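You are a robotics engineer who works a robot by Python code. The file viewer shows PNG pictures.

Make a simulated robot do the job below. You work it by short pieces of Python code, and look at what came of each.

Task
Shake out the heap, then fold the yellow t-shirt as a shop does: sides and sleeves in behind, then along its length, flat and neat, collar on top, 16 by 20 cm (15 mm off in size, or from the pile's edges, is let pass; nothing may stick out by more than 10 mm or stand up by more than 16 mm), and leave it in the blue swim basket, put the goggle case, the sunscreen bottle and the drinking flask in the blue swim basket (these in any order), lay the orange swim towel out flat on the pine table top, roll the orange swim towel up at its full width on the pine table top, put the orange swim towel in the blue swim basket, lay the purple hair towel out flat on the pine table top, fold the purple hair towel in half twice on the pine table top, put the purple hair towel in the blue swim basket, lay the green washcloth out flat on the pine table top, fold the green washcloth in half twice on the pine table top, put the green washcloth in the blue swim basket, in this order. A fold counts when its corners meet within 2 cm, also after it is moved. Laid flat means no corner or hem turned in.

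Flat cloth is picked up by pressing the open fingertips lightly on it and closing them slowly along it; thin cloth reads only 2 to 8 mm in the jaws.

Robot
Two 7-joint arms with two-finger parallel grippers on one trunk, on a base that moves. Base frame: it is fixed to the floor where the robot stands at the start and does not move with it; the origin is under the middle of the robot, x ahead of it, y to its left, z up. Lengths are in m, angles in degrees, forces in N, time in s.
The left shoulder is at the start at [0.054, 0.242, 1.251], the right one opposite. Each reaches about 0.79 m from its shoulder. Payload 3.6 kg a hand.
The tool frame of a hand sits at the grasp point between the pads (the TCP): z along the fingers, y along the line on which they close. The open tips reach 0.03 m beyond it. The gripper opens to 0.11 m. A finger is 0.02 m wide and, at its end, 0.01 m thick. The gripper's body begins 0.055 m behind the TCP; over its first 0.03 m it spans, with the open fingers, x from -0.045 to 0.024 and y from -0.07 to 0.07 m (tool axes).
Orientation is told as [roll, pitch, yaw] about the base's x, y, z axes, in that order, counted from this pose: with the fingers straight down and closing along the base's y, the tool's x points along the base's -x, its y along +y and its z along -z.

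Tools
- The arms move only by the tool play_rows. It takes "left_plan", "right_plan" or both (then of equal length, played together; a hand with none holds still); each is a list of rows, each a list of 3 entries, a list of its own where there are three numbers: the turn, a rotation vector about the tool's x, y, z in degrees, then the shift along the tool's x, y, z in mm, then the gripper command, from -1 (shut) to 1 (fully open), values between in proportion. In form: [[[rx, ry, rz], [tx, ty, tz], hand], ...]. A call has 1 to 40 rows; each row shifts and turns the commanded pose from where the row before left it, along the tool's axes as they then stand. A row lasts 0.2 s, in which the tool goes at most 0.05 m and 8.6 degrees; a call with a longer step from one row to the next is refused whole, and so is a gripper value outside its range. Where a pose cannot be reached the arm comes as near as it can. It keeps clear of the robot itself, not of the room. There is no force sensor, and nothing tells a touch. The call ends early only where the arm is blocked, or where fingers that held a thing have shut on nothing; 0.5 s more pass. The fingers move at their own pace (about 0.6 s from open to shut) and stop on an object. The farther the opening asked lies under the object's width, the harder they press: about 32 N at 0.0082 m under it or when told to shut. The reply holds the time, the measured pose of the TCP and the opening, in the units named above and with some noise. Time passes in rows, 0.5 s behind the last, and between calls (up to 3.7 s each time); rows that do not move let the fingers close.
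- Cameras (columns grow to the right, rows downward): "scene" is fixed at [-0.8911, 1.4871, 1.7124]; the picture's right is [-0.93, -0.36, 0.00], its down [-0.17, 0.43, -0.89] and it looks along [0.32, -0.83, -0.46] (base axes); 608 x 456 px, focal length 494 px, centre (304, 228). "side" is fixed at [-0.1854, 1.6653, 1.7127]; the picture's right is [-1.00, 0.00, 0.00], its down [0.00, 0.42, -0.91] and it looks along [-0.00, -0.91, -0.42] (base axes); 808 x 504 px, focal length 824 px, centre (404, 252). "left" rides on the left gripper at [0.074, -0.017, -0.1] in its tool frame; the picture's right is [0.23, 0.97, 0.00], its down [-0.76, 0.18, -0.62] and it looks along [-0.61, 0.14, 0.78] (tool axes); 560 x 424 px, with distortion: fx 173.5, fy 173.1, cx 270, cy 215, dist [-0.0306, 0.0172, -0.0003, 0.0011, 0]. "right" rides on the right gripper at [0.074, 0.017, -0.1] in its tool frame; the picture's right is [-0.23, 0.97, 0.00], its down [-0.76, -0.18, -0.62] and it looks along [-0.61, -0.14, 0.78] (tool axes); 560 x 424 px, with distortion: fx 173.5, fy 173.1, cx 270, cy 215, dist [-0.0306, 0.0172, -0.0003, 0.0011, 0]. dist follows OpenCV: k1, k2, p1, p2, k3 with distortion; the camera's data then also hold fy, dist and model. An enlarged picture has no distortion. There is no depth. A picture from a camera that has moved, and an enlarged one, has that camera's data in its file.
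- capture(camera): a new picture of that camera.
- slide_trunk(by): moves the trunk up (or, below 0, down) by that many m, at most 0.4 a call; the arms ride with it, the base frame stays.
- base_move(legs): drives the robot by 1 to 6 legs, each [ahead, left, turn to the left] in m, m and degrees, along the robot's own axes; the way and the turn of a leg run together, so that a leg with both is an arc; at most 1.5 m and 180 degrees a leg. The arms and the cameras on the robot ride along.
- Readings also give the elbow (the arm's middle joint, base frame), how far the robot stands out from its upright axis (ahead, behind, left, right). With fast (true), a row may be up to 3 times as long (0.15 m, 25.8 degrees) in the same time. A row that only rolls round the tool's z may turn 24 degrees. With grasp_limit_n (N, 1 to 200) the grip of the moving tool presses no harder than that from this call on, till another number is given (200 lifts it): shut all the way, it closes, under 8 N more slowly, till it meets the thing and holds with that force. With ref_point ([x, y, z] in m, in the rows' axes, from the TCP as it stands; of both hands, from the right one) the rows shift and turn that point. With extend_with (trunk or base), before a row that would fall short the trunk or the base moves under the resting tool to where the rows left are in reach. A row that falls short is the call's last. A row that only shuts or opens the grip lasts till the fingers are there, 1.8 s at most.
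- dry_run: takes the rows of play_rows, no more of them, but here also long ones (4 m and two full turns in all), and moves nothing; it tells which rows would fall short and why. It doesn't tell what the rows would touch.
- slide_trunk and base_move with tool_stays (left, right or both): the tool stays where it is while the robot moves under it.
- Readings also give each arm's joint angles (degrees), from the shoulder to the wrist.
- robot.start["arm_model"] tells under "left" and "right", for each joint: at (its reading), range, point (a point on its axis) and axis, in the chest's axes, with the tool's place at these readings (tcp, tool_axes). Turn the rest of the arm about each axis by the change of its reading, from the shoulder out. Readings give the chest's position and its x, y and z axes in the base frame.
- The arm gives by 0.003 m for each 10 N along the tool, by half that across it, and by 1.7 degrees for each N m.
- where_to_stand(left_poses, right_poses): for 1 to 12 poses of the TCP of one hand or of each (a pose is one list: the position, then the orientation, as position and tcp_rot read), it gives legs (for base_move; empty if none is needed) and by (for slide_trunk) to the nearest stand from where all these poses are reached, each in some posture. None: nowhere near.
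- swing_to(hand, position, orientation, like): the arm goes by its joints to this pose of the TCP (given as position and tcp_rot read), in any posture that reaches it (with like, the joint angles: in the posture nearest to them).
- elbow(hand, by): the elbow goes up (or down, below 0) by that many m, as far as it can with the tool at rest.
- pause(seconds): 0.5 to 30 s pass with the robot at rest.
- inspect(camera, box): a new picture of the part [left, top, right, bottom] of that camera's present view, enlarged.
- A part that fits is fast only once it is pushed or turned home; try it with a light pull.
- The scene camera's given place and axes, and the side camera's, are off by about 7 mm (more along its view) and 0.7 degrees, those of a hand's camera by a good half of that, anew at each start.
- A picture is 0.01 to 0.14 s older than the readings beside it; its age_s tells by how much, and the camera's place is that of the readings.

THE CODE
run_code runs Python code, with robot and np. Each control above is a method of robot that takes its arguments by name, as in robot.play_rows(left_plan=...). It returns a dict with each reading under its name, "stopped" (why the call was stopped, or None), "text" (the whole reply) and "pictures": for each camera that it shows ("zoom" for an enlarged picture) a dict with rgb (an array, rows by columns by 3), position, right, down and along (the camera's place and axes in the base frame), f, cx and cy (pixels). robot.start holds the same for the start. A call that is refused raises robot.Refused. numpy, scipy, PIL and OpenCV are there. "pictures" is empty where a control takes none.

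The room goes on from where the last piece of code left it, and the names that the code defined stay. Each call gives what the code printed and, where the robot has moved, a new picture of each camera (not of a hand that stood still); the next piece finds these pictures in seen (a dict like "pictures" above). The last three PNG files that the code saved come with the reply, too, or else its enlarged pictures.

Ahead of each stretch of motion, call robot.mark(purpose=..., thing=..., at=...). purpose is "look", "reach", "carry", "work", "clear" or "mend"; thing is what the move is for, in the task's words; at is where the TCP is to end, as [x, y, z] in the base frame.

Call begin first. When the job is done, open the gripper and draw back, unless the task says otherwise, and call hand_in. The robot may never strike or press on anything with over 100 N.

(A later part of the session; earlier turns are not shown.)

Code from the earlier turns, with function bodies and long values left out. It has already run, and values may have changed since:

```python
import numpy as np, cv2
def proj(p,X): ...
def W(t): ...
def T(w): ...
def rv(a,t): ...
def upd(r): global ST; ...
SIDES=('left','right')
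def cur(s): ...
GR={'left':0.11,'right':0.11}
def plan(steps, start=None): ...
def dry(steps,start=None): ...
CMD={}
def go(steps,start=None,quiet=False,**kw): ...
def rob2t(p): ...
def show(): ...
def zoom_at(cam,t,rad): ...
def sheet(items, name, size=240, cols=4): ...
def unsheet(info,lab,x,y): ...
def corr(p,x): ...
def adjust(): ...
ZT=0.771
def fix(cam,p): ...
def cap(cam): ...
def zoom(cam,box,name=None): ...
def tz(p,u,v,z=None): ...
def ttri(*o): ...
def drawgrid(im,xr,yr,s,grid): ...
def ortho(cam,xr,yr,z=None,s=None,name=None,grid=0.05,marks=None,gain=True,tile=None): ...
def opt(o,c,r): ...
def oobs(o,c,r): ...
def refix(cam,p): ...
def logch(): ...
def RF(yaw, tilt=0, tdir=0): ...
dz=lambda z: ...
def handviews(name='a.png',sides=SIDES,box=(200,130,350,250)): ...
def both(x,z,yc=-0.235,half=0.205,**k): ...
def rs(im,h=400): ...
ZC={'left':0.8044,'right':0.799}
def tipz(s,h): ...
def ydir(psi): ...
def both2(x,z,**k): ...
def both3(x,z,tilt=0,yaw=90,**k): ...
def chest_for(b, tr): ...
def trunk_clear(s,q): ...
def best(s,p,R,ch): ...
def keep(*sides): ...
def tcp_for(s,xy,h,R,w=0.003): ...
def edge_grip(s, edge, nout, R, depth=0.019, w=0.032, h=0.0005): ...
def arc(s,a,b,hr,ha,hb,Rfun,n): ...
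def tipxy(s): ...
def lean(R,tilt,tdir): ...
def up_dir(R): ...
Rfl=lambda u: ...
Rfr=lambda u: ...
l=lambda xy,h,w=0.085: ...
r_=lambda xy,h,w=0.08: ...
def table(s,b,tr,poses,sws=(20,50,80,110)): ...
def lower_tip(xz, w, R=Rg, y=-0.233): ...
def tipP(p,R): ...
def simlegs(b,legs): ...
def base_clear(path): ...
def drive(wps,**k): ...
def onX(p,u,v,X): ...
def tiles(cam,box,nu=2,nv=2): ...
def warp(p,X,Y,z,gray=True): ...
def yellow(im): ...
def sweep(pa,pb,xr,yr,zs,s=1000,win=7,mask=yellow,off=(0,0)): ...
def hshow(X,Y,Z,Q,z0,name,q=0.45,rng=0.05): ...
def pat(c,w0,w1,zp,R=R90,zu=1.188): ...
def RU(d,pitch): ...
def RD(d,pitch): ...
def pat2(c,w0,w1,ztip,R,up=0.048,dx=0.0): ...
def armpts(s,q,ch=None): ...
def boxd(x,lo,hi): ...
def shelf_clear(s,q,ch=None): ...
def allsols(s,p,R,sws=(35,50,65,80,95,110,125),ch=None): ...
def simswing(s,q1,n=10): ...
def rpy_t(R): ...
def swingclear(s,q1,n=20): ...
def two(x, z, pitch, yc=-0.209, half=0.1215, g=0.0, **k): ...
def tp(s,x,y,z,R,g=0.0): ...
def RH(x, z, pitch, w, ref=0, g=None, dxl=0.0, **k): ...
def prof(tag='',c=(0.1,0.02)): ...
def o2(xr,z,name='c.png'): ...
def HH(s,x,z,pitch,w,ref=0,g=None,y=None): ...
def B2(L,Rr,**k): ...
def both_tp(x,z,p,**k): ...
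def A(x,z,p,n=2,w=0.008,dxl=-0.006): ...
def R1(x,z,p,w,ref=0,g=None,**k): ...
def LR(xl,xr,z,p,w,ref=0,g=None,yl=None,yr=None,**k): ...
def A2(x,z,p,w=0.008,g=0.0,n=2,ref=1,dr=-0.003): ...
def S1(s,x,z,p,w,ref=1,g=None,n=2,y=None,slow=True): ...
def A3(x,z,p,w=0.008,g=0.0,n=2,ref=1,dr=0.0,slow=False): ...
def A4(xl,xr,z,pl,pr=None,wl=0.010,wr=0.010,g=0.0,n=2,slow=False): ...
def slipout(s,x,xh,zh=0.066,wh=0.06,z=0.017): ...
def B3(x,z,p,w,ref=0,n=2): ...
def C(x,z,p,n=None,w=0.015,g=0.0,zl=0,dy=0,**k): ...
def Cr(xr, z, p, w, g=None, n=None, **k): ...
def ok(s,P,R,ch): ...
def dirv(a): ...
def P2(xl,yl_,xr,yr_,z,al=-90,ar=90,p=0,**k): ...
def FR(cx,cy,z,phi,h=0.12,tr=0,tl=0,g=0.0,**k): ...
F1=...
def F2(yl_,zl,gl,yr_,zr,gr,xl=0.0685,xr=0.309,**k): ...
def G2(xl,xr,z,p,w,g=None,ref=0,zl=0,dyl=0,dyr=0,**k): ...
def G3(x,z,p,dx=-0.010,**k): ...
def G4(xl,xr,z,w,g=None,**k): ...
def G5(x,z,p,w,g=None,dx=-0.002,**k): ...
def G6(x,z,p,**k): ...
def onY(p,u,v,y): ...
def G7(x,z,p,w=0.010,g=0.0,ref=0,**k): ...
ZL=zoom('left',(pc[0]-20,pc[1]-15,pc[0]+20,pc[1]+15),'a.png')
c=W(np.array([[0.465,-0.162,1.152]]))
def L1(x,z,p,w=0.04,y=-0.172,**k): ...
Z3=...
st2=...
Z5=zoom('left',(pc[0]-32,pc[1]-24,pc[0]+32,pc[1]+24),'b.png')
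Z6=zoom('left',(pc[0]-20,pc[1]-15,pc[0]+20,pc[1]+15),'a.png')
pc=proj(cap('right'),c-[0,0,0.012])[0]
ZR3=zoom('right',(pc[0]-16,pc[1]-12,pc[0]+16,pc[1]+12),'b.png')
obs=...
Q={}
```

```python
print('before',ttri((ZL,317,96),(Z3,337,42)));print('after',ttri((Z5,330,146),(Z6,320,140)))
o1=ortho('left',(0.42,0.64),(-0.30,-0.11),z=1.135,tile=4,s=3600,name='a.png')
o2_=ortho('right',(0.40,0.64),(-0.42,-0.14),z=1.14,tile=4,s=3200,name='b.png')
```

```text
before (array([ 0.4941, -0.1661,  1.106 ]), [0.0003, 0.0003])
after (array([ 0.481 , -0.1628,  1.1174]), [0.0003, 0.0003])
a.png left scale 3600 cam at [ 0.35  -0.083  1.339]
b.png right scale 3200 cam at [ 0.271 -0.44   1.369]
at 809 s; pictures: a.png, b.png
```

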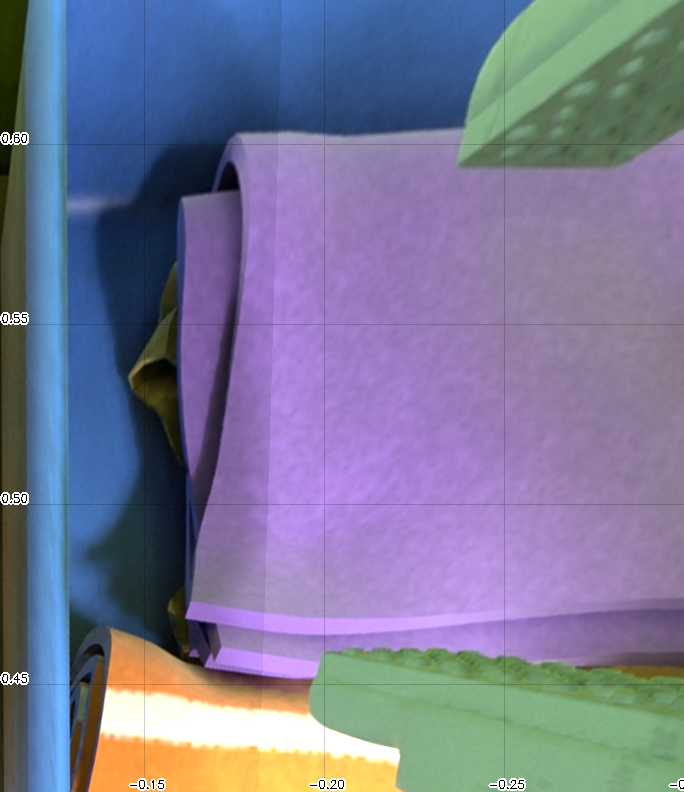

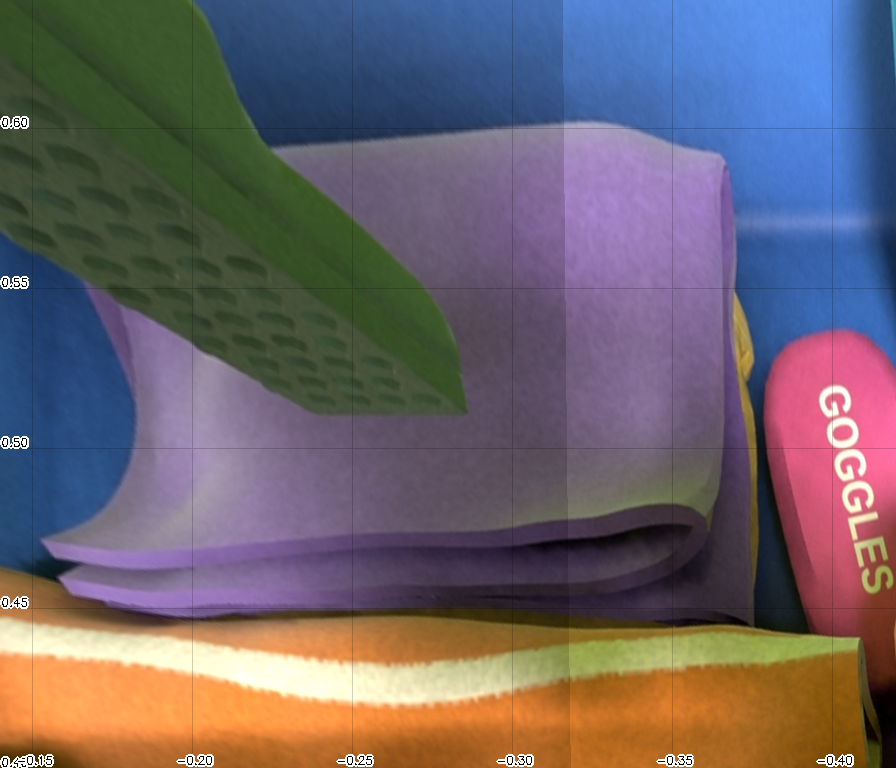

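```python
robot.mark(purpose='reach',thing='green washcloth',at=list(W([0.45,0.32,ZT+0.03])))
st=[dict(left=HH('left',0.32,1.245-ZT,27,0.05,y=-0.13),right=HH('right',0.28,1.245-ZT,22,0.05,y=-0.40),n=3),
    dict(left=HH('left',0.22,1.19-ZT,15,0.05,y=-0.08),right=HH('right',0.19,1.17-ZT,10,0.05,y=-0.42),n=4),
    dict(left=HH('left',0.20,1.12-ZT,10,0.05,y=-0.05),right=HH('right',0.17,1.10-ZT,5,0.05,y=-0.42),n=3)]
r=dry(st)
if 'every row' in r['text']:
    r=go(st)
    r=drive([[-0.30,-0.10,-3],[-0.252,0.10,-8]])
    r=upd(robot.slide_trunk(by=-0.195));show()
    for s in SIDES: CMD[s]=cur(s)
```

```text
dry(10 rows): every row is in reach
left err mm [ 0.1 -0.5  0.7] deg 0.2 w 0.05
right err mm [ 1.1 -0.6  0.2] deg 0.1 w 0.05
clearance 0.021
t 815.1 base [-0.2524  0.0953 -7.85  ] chest [-0.2262  0.0933  1.2996] pitch 3.8 [-0.413, 0.35]
left [0.215  0.2426 1.1535] z [ 0.17 -0.02 -0.99] y [ 0.97 -0.14  0.17] w 0.05 q [  82.   48.  -67.  116.  125. -128.   20.] elb [0.08 0.51 1.26]
right [ 0.1362 -0.1193  1.1276] z [ 0.08 -0.01 -1.  ] y [-0.99  0.14 -0.09] w 0.05 q [  83.   41.  -74.  117.  126. -125.   28.] elb [-0.02 -0.37  1.26]
t 818.1 base [-0.2525  0.0953 -7.85  ] chest [-0.1685  0.0836  1.1059] pitch 13.3 [-0.218, 0.545]
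left [0.214  0.242  0.9596] z [ 0.17 -0.02 -0.99] y [ 0.97 -0.14  0.17] w 0.05 q [ 106.   55.  -83.  130.  125. -114.   22.] elb [0.12 0.53 1.11]
right [ 0.1357 -0.1204  0.9335] z [ 0.09 -0.01 -1.  ] y [-0.99  0.14 -0.09] w 0.05 q [ 110.   45.  -92.  130.  124. -107.   29.] elb [ 0.02 -0.39  1.13]
at 818 s; pictures: scene, right, left, side
```

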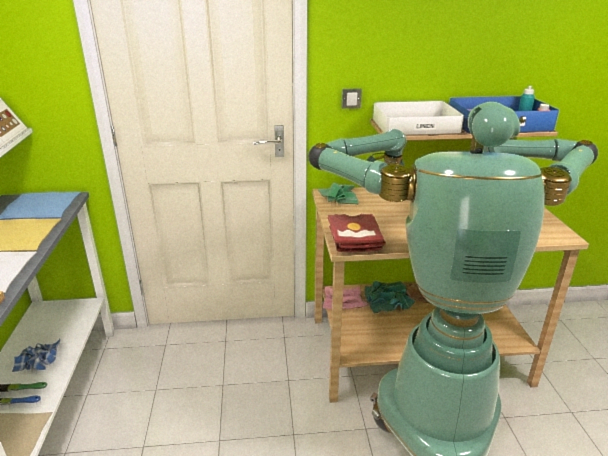

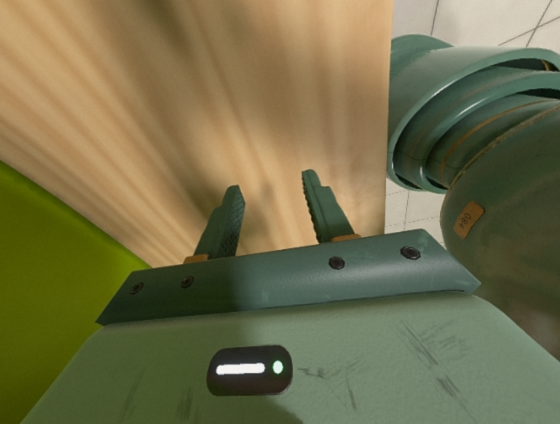

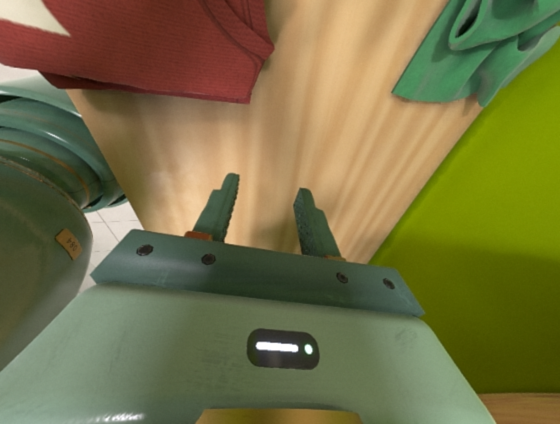

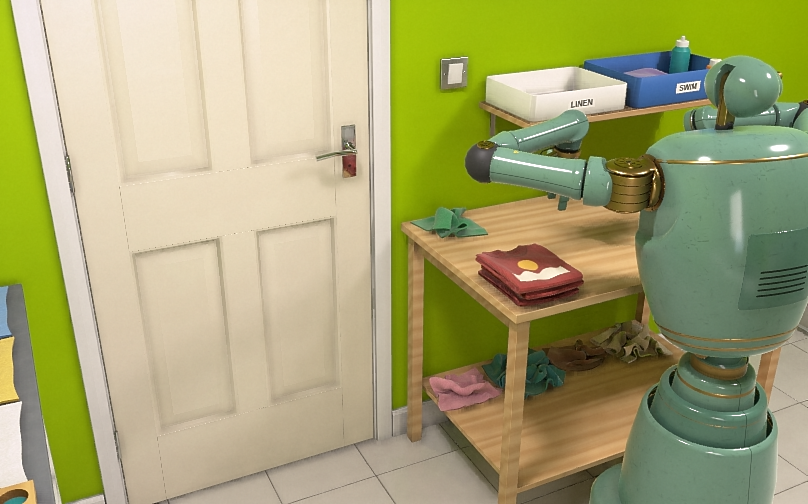

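```python
RA=RF(-13,3,0)
nA=(-np.sin(np.radians(13)),-np.cos(np.radians(13)))
po,ps=edge_grip('left',(0.448,0.311),nA,RA,depth=0.035,w=0.046,h=0.0006)
print(po,ps)
st=[dict(left=tp('left',0.31,0.285,ZT+0.075,RF(-60,8,0),0.046),n=5),dict(left=(po+[-0.025,0,0.03],RA,0.046),n=6)]
r=dry(st+[dict(left=(po,RA,0.046)),dict(left=(ps,RA,0.046))])
if 'every row' in r['text']:
    r=go(st)
    o1=ortho('left',(0.38,0.56),(0.24,0.46),z=ZT+0.004,tile=2.5,name='a.png',marks=[po[:2],ps[:2]])
```

```text
[0.4491 0.3227 0.8057] [0.454  0.3436 0.8055]
dry(13 rows): every row is in reach
left err mm [ 0.8  0.5 -1.2] deg 0.2 w 0.0461
a.png left scale 4400 cam at [0.342 0.326 0.926]
at 821 s; pictures: scene, left, side, a.png
```

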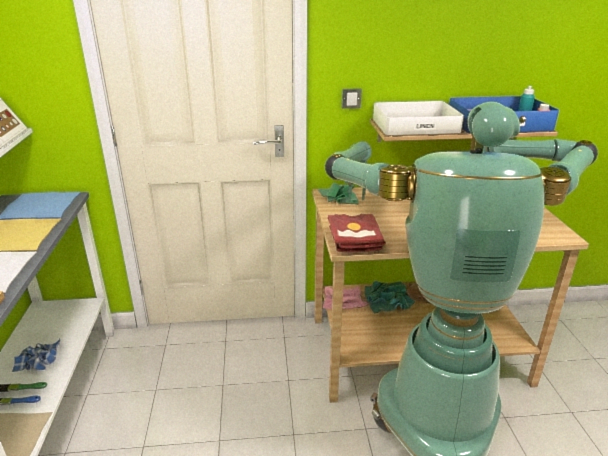

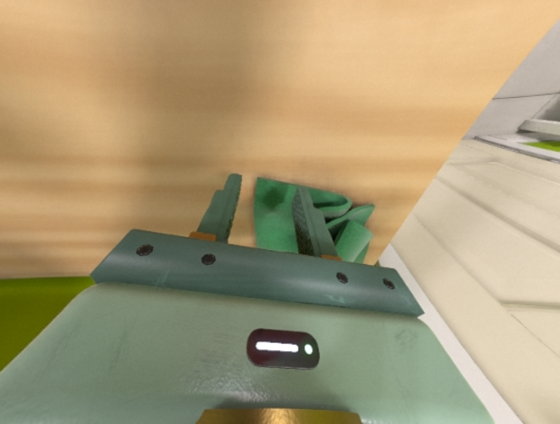

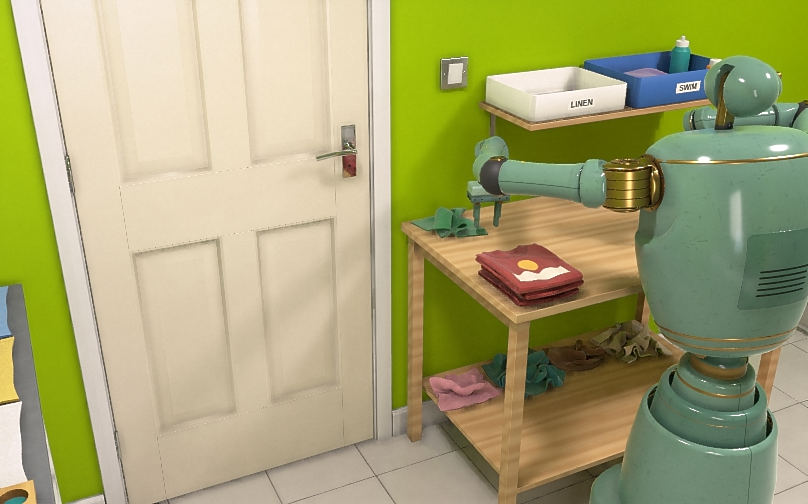

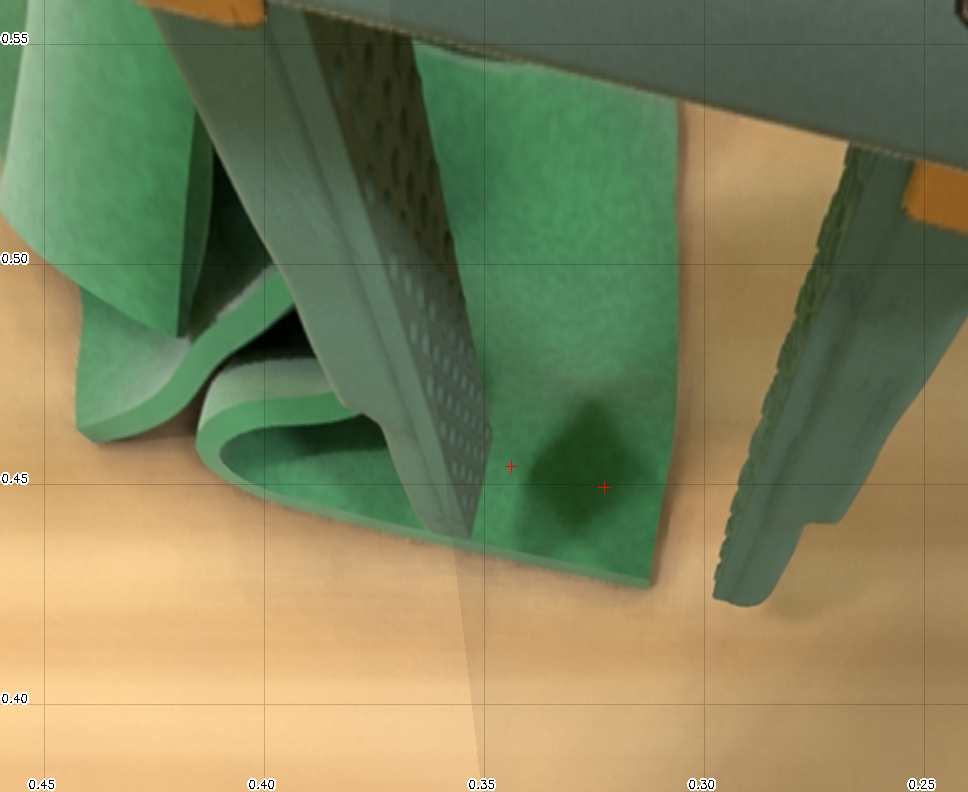

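```python
RA=RF(-10,2,0);nA=(-np.sin(np.radians(10)),-np.cos(np.radians(10)))
po,ps=edge_grip('left',(0.448,0.3085),nA,RA,depth=0.037,w=0.048,h=0.0003)
st=[dict(left=(po+[-0.003,0,0.012],RA,0.048),n=2),dict(left=(po,RA,0.048),n=2),dict(left=(po,RA,0.048),n=1),dict(left=(ps,RA,0.0),n=8,slow=True),dict(left=(ps,RA,0.0),n=1)]
r=go(st,start=keep('left'))
handviews('a.png',sides=('left',),box=(220,140,330,220))
z=zoom('side',(400,180,520,255),'b.png')
```

```text
left err mm [ 0.7 -2.4  2.7] deg 0.3 w 0.0068
at 824 s; pictures: scene, left, side, a.png, b.png
```

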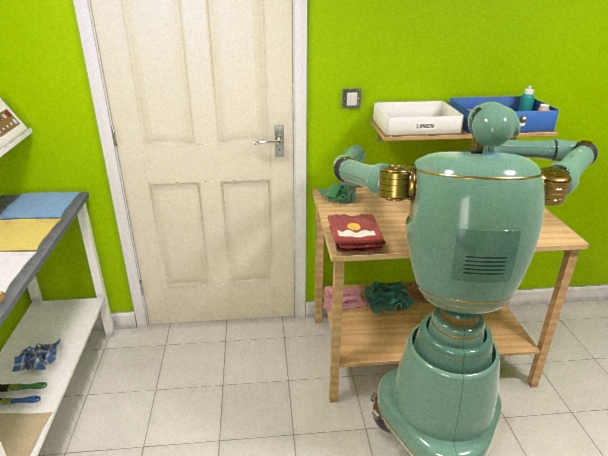

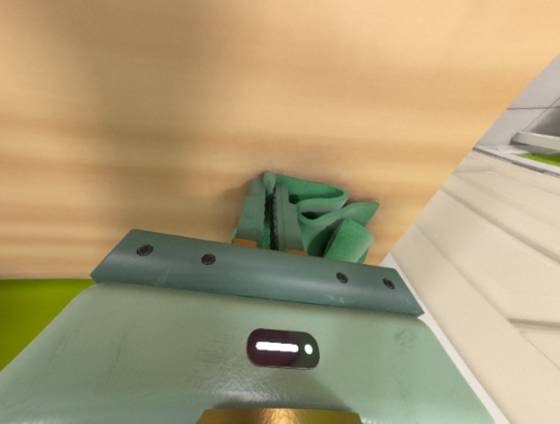

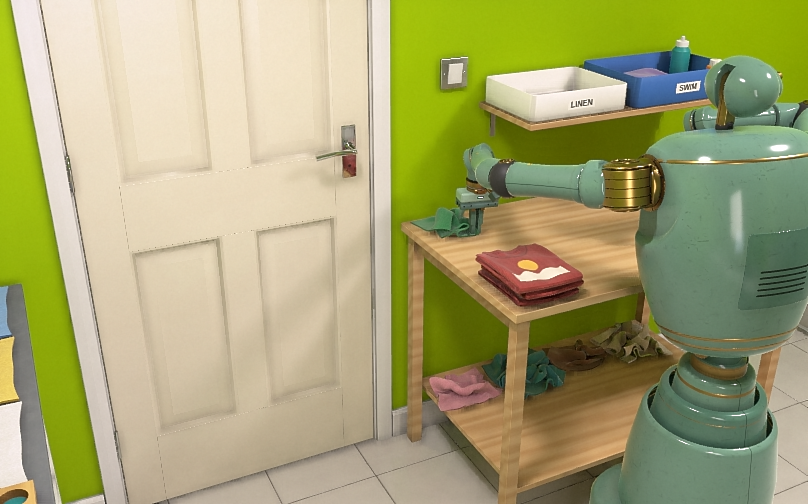

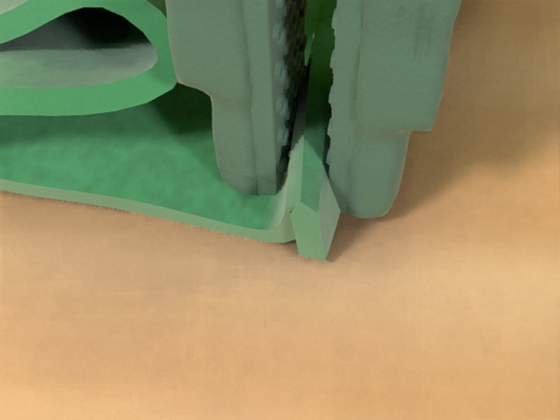

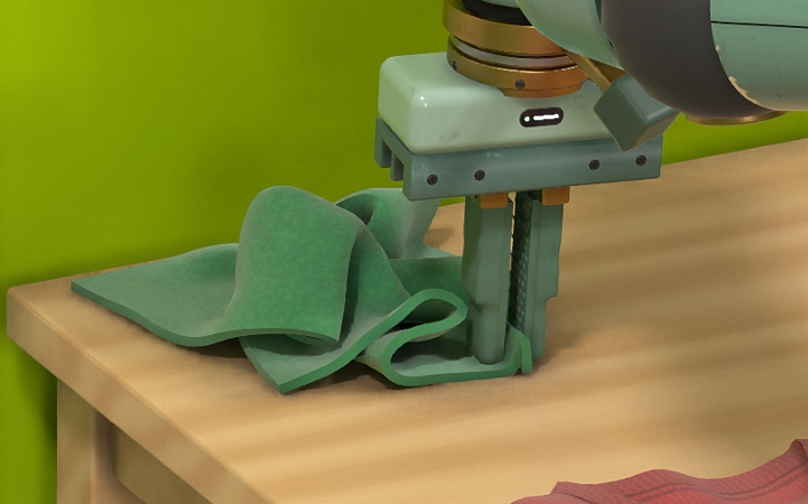

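```python
robot.mark(purpose='carry',thing='green washcloth',at=list(W([0.11,0.04,ZT+0.06])))
def LT(x,y,z,yaw,p=0,**k): return dict(left=tp('left',x,y,ZT+z,RF(yaw,p,0),0.0),**k)
RH=lambda x,y,z,yaw=90,p=0,w=0.05: tp('right',x,y,ZT+z,RF(yaw,p,0),w)
st=[LT(0.44,0.325,0.014,-10,4,n=2),LT(0.39,0.255,0.018,-10,8,n=4),LT(0.335,0.15,0.028,-10,8,n=5,right=RH(0.17,-0.17,0.11)),LT(0.255,0.055,0.04,-18,5,n=5,right=RH(0.22,-0.21,0.09)),LT(0.18,0.03,0.04,-30,0,n=3),LT(0.11,0.035,0.035,-40,0,n=3)]
r=dry(st,start=keep())
if 'every row' in r['text']:
    r=go(st,start=keep())
    o1=ortho('side',(0.0,0.62),(-0.25,0.45),name='a.png')
    o1=ortho('right',(0.05,0.55),(-0.25,0.15),name='b.png',tile=1.5)
    o1=ortho('left',(0.0,0.55),(-0.15,0.35),name='c.png',tile=1.5)
```

```text
dry(22 rows): every row is in reach
left err mm [ 0.1  0.1 -0.6] deg 0.1 w 0.0061
right err mm [-0.  -0.1 -1. ] deg 0.3 w 0.05
a.png side scale 1200 cam at [-1.401  1.478  1.715]
b.png right scale 1600 cam at [ 0.206 -0.281  0.985]
c.png left scale 1400 cam at [0.041 0.072 0.934]
at 829 s; pictures: scene, right, left, side, a.png, b.png, c.png
```

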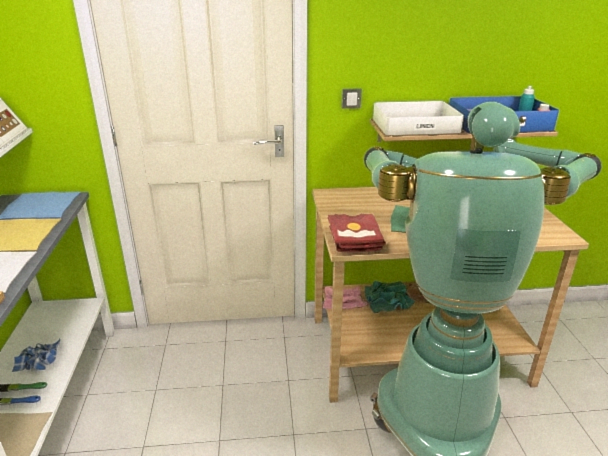

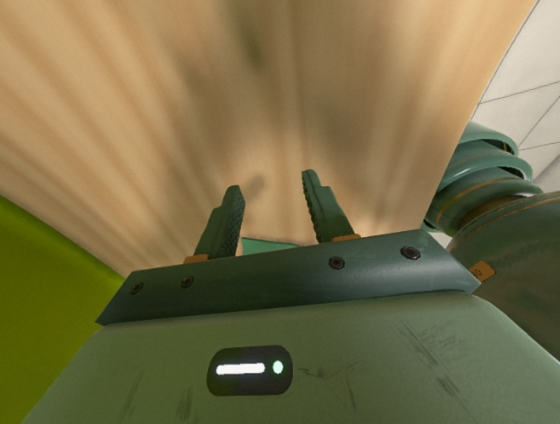

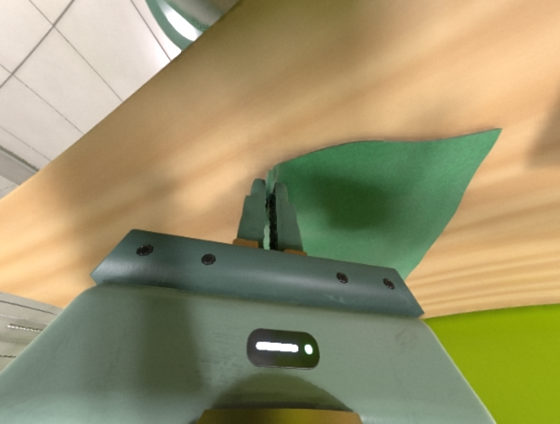

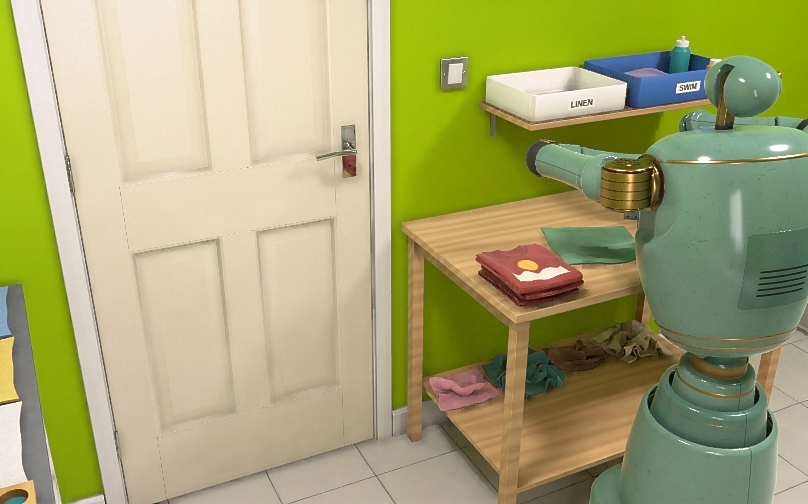

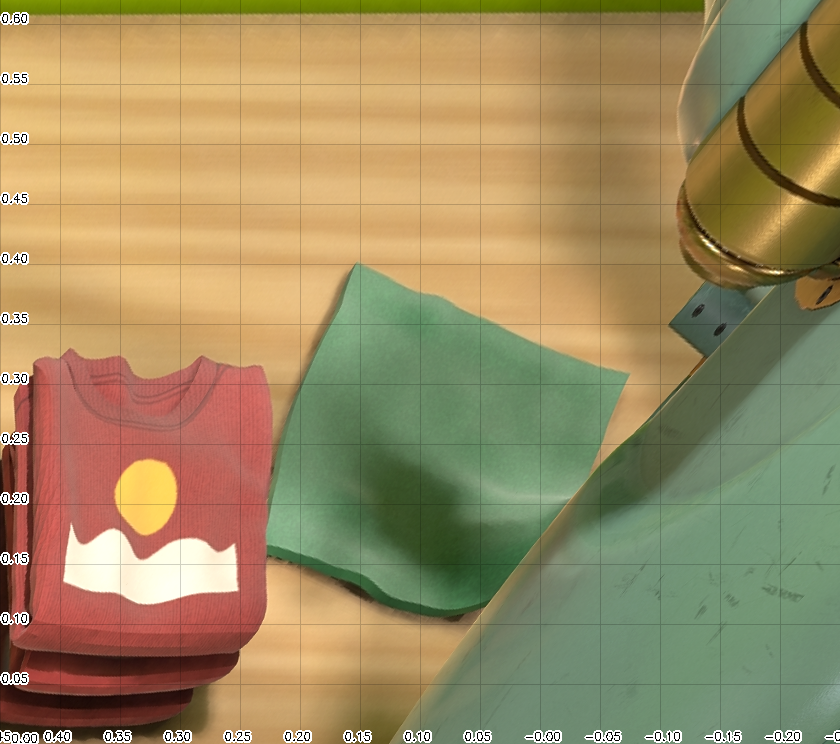

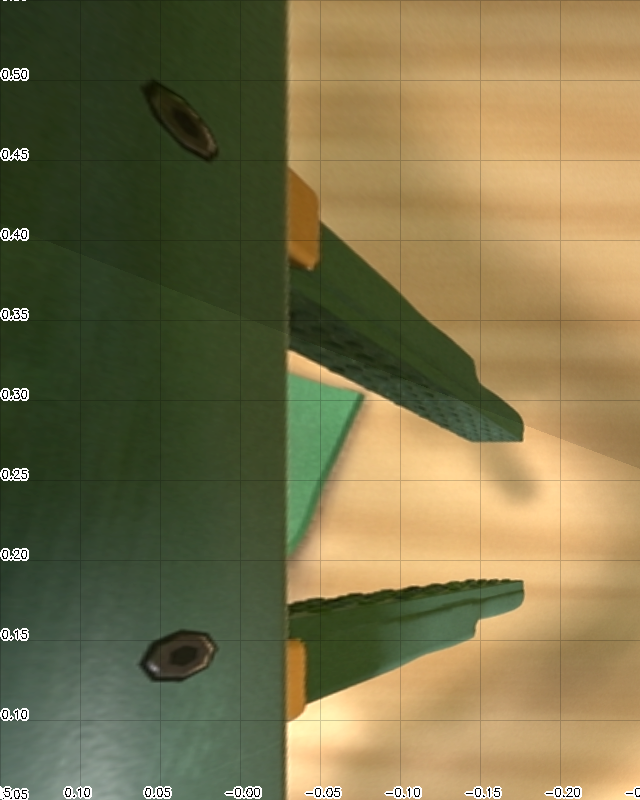

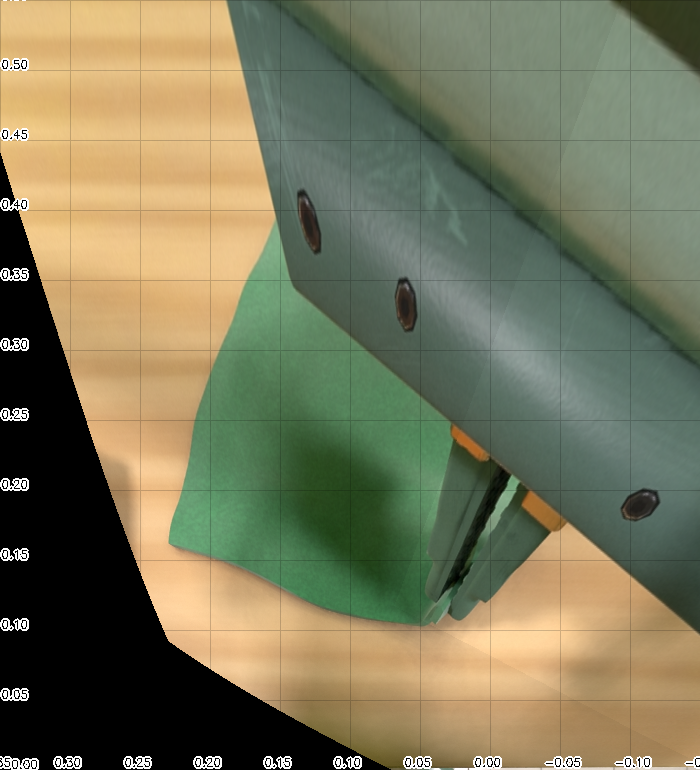

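```python
robot.mark(purpose='work',thing='green washcloth',at=list(W([0.085,-0.06,ZT+0.035])))
st=[LT(0.095,0.005,0.026,-25,0,n=3),LT(0.088,-0.035,0.016,-10,0,n=3),LT(0.086,-0.062,0.008,-2,0,n=3)]
r=dry(st,start=keep('left'))
if 'every row' in r['text']:
    r=go(st,start=keep('left'))
    o1=ortho('side',(0.0,0.45),(-0.2,0.3),name='a.png')
    o1=ortho('right',(0.05,0.45),(-0.25,0.05),name='b.png',tile=1.5)
    o1=ortho('left',(0.0,0.3),(-0.15,0.25),name='c.png',tile=1.5)
```

```text
dry(9 rows): every row is in reach
left err mm [-0.  -0.7 -0.6] deg 0.2 w 0.0061
a.png side scale 1700 cam at [-1.401  1.478  1.715]
b.png right scale 2000 cam at [ 0.206 -0.281  0.985]
c.png left scale 2500 cam at [ 0.01  -0.074  0.907]
at 831 s; pictures: scene, left, side, a.png, b.png, c.png
```

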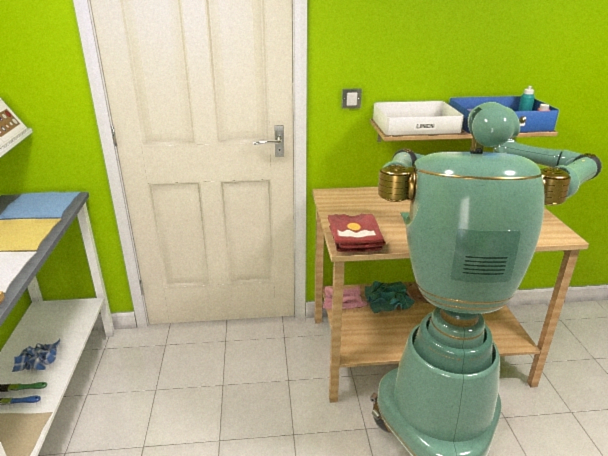

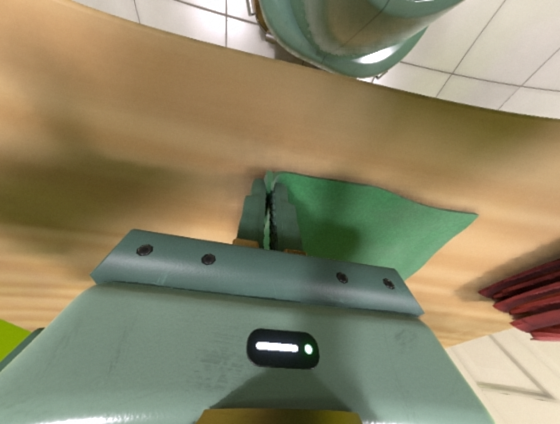

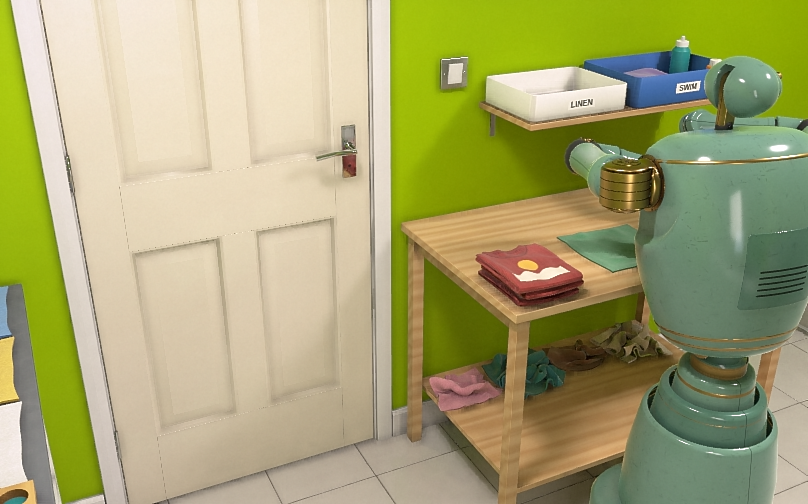

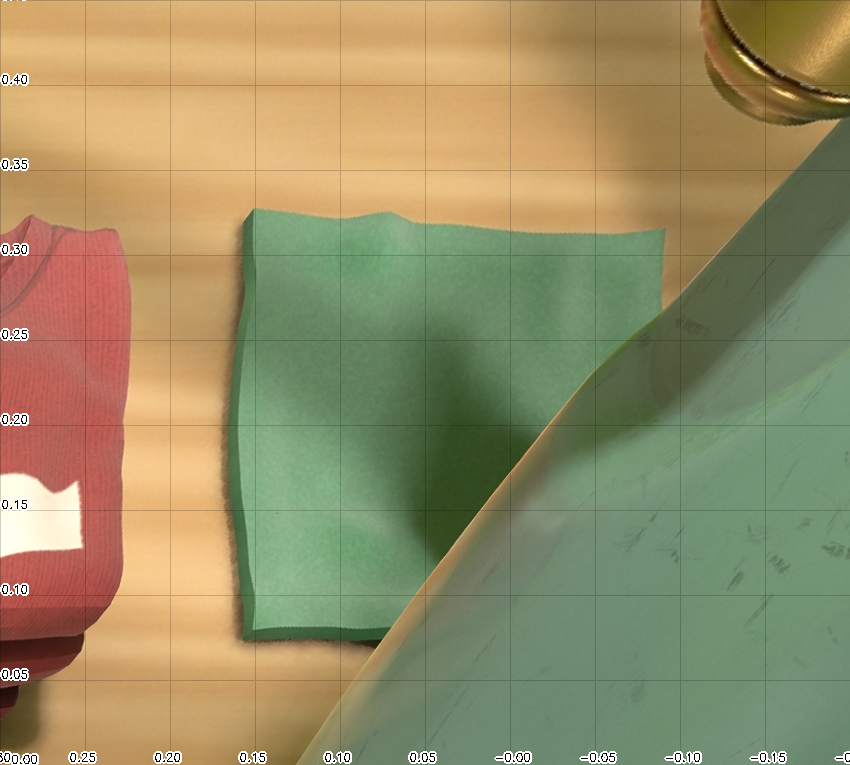

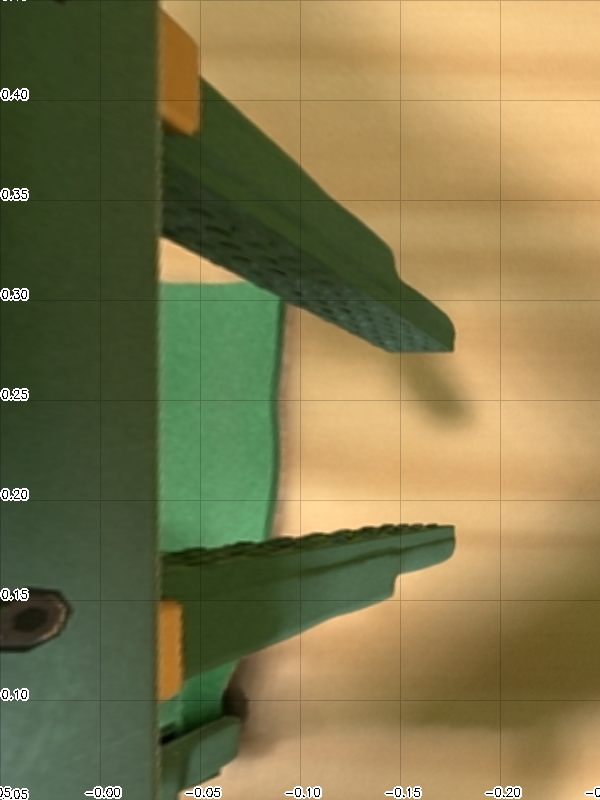

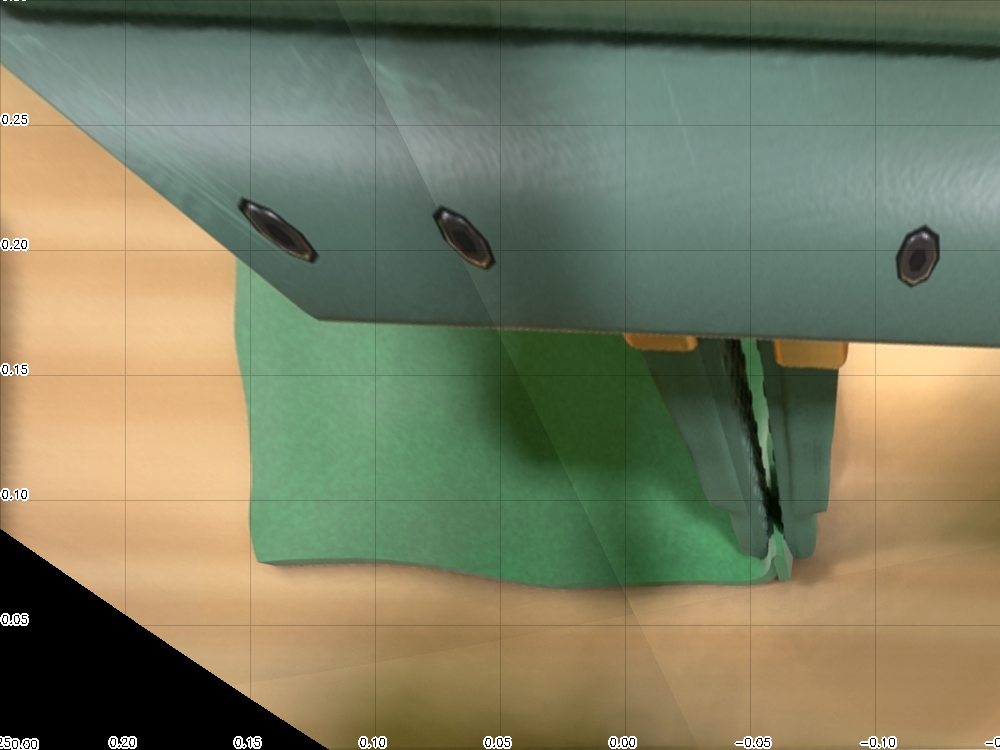

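```python
robot.mark(purpose='clear',thing='green washcloth',at=list(W([0.09,-0.08,ZT+0.08])))
GR['left']=0.006
st=[dict(left=tp('left',0.086,-0.084,ZT+0.010,RF(-2),0.05),n=6,slow=True),dict(left=tp('left',0.086,-0.084,ZT+0.010,RF(-2),0.05),n=1),dict(left=tp('left',0.086,-0.082,ZT+0.05,RF(-2),0.05),n=2)]
r=go(st,start=keep('left'))
handviews('a.png',sides=('left',),box=(200,110,380,245))
o1=ortho('left',(0.02,0.22),(-0.15,0.2),name='c.png',tile=2)
z=zoom('side',(545,205,655,280),'b.png')
```

```text
left err mm [ 0.3 -0.9 -1. ] deg 0.3 w 0.05
c.png left scale 2800 cam at [ 0.009 -0.095  0.949]
at 833 s; pictures: scene, left, side, a.png, c.png, b.png
```

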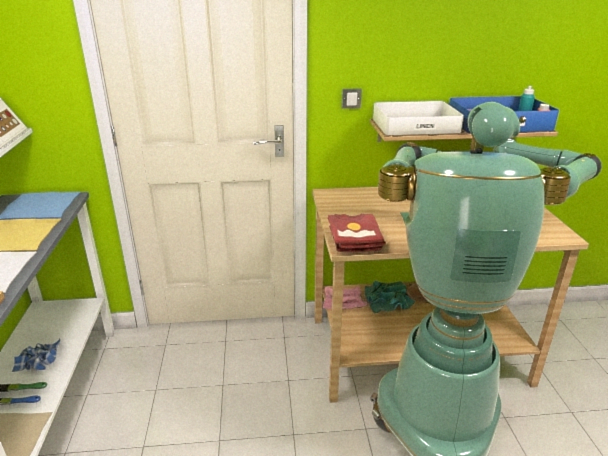

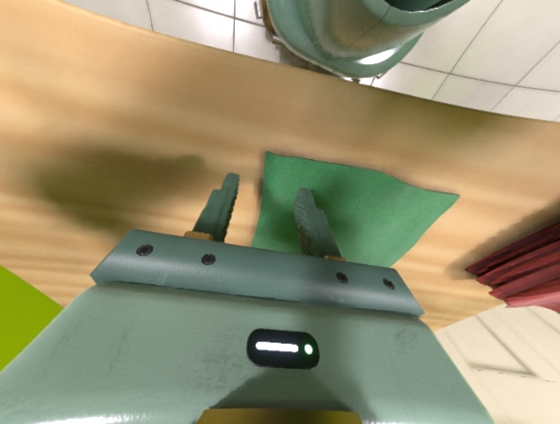

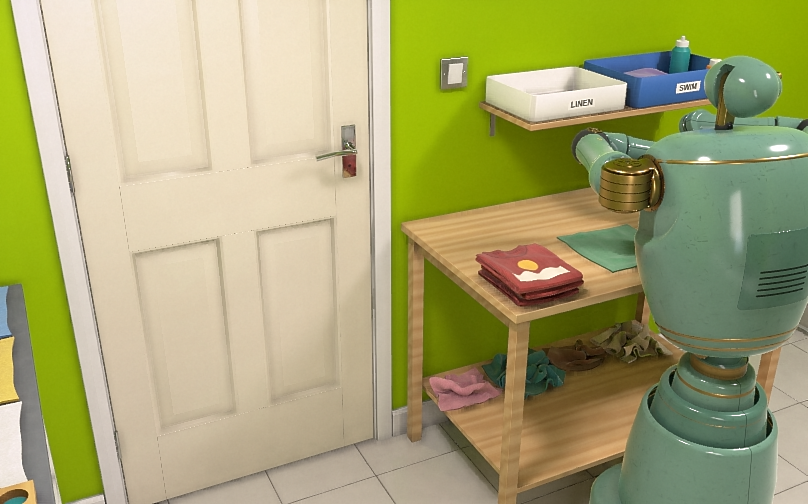

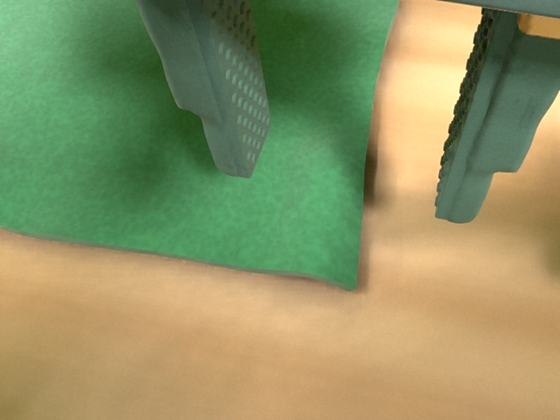

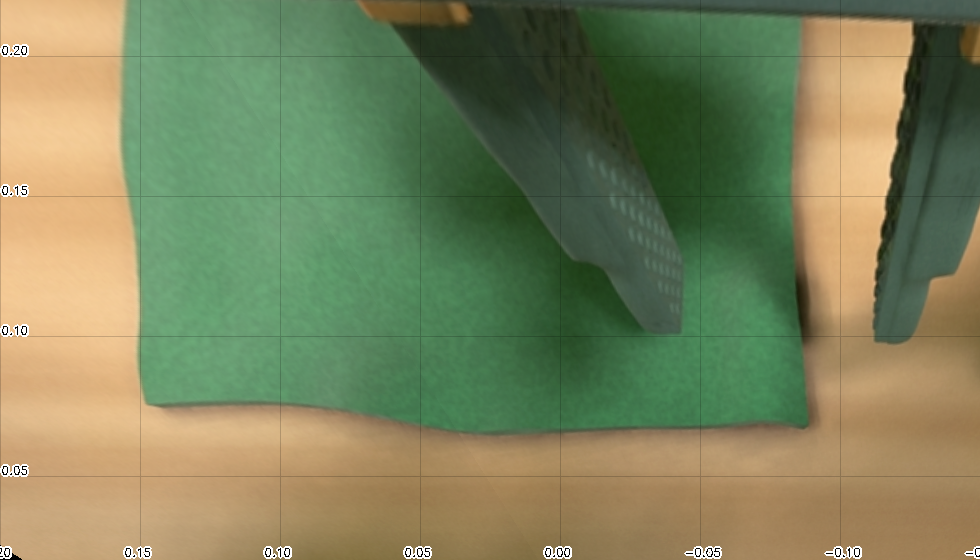

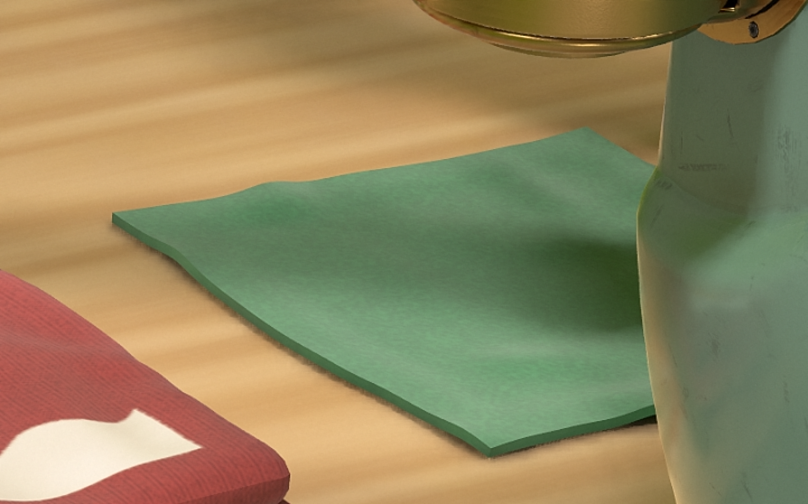

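```python
def SP(s,x,y,z,p,lean,w,g=None,ref=0):
    # hand side by side, wrist leaned outward by lean; x is the tip (ref -1 rear pad, +1 front pad)
    yaw,sg=(-90,1) if s=='left' else (90,-1)
    R=rv([0,-1,0],np.radians(p))@rv([1,0,0],np.radians(-sg*lean))@RF(yaw)
    f=np.array([np.cos(np.radians(p)),0,np.sin(np.radians(p))])
    return (np.array([x,y,ZC[s]-0.03+z+0.009*np.sin(np.radians(abs(lean)))])-R[:,2]*0.03-f*ref*w/2,R,w if g is None else g)
print(SP('left',0.3,0.128,0,-7,12,0.05)[1][:,2],SP('right',0.3,0.05,0,-7,12,0.05)[1][:,2],RF(-90,-7,0)[:,2])
import io,contextlib
for sep,lean in ((0.08,6),(0.08,10),(0.08,14),(0.075,18)):
    yc=0.09
    st=[dict(left=SP('left',0.25,0.2,0.05,0,lean,0.05),right=SP('right',0.25,-0.05,0.05,0,lean,0.05)),
        dict(left=SP('left',0.30,yc+sep/2,0.005,-7,lean,0.05),right=SP('right',0.30,yc-sep/2,0.005,-7,lean,0.05)),
        dict(left=SP('left',0.2,yc+sep/2,0.085,0,lean,0.05),right=SP('right',0.2,yc-sep/2,0.085,0,lean,0.05)),
        dict(left=SP('left',0.09,yc+sep/2,0.02,0,lean,0.05),right=SP('right',0.09,yc-sep/2,0.02,0,lean,0.05))]
    print(sep,lean);r=dry(st)
```

```text
[-0.1192 -0.2079 -0.9709] [-0.1192  0.2079 -0.9709] [-0.1219  0.     -0.9925]
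0.08 6
dry(23 rows): every row is in reach
0.08 10
dry(24 rows): every row is in reach
0.08 14
dry(24 rows): every row is in reach
0.075 18
dry(24 rows): every row is in reach
at 833 s; pictures: scene, side
```

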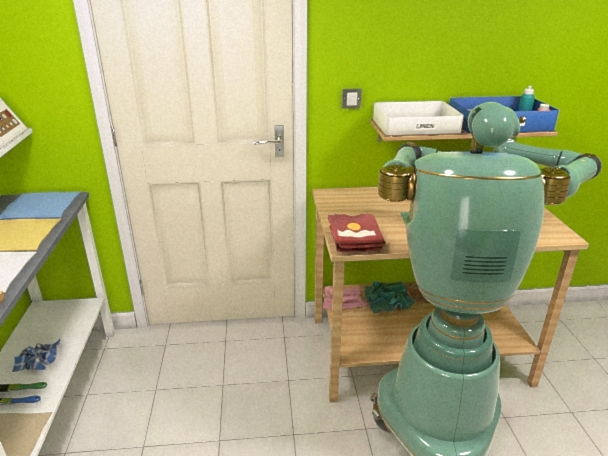

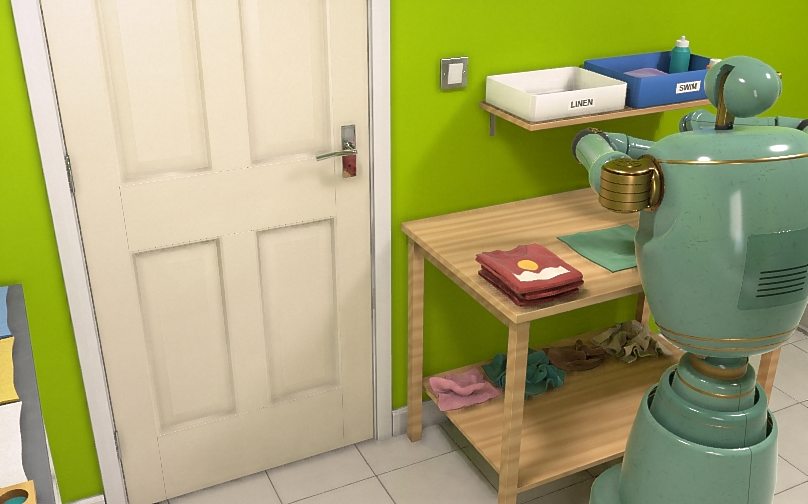

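```python
for sep,lean in ((0.02,0),(0.08,0),(0.08,3)):
    st=[dict(left=SP('left',0.25,0.2,0.05,0,lean,0.05),right=SP('right',0.25,-0.05,0.05,0,lean,0.05)),
        dict(left=SP('left',0.30,yc+sep/2,0.005,-7,lean,0.05),right=SP('right',0.30,yc-sep/2,0.005,-7,lean,0.05))]
    print(sep,lean);r=dry(st)
pol,psl=edge_grip('left',(0.090,-0.086),(0,-1),RF(0),depth=0.037,w=0.048,h=0.0004)
por,psr=edge_grip('right',(0.290,-0.090),(0,-1),RF(180),depth=0.037,w=0.048,h=0.0004)
ap=[dict(right=(por+[-0.02,-0.04,0.04],RF(150),0.048),n=8),dict(right=(por+[0,0,0.025],RF(180),0.048),left=(pol+[0,0,0.025],RF(0),0.048),n=4)]
fold=[dict(left=(psl,RF(0),0),right=(psr,RF(180),0)),F1(-0.03,0.045,xl=0.09,xr=0.29),F1(0.035,0.085,xl=0.093,xr=0.293),F1(0.09,0.055,xl=0.096,xr=0.296),F1(0.118,0.012,xl=0.096,xr=0.296),F1(0.14,0.012,xl=0.096,xr=0.296)]
r=dry(ap+fold)
```

```text
0.02 0
dry(15 rows): left hand would fall short: row 15 (row 15: the arm would meet the other arm; short by 0.022 m and 1.0 degrees; another posture of the arm reaches the last pose; with extend_with the robot looks for a place from which the rows are in reach)
right hand would fall short: row 14, 15 (row 14: the arm would meet the other arm; short by 0.012 m and 1.0 degrees; the last pose is in reach with the trunk moved by -0.05 m; with extend_with the robot looks for a place from which the rows are in reach)
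0.08 0
dry(15 rows): left hand would fall short: row 15 (row 15: the arm would meet the other arm; short by 0.011 m and 1.0 degrees; another posture of the arm reaches the last pose; with extend_with the robot looks for a place from which the rows are in reach)
0.08 3
dry(15 rows): every row is in reach
dry(22 rows): every row is in reach
at 833 s; pictures: scene, side
```

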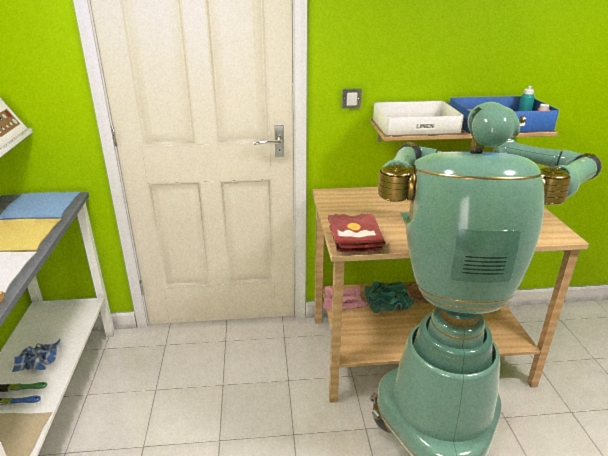

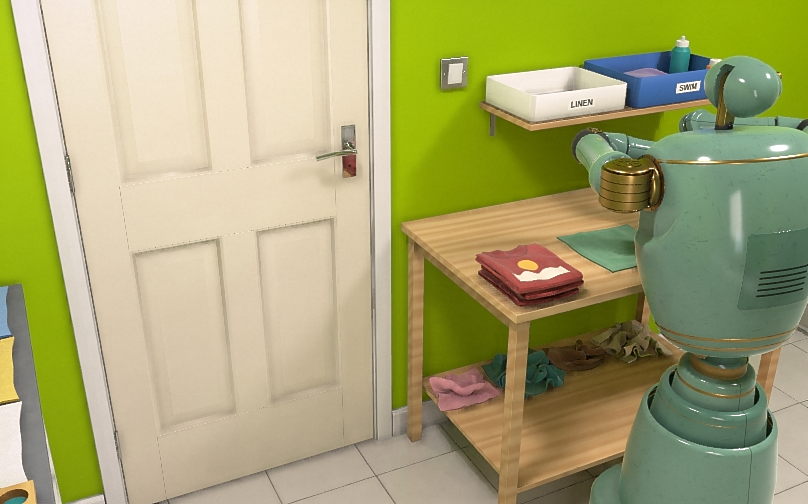

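```python
robot.mark(purpose='reach',thing='green washcloth',at=list(W(por)))
r=go(ap,start=keep())
o1=ortho('right',(0.22,0.36),(-0.14,0.18),name='a.png',tile=2,marks=[por[:2],psr[:2]])
o1=ortho('left',(0.04,0.16),(-0.14,0.18),name='b.png',tile=2,marks=[pol[:2],psl[:2]])
```

```text
left err mm [ 0.3 -0.3 -1.2] deg 0.0 w 0.0472
right err mm [ 0.1 -0.6 -1.2] deg 0.1 w 0.0468
a.png right scale 3100 cam at [ 0.361 -0.093  0.921]
b.png left scale 3100 cam at [ 0.014 -0.088  0.924]
at 836 s; pictures: scene, right, left, side, a.png, b.png
```

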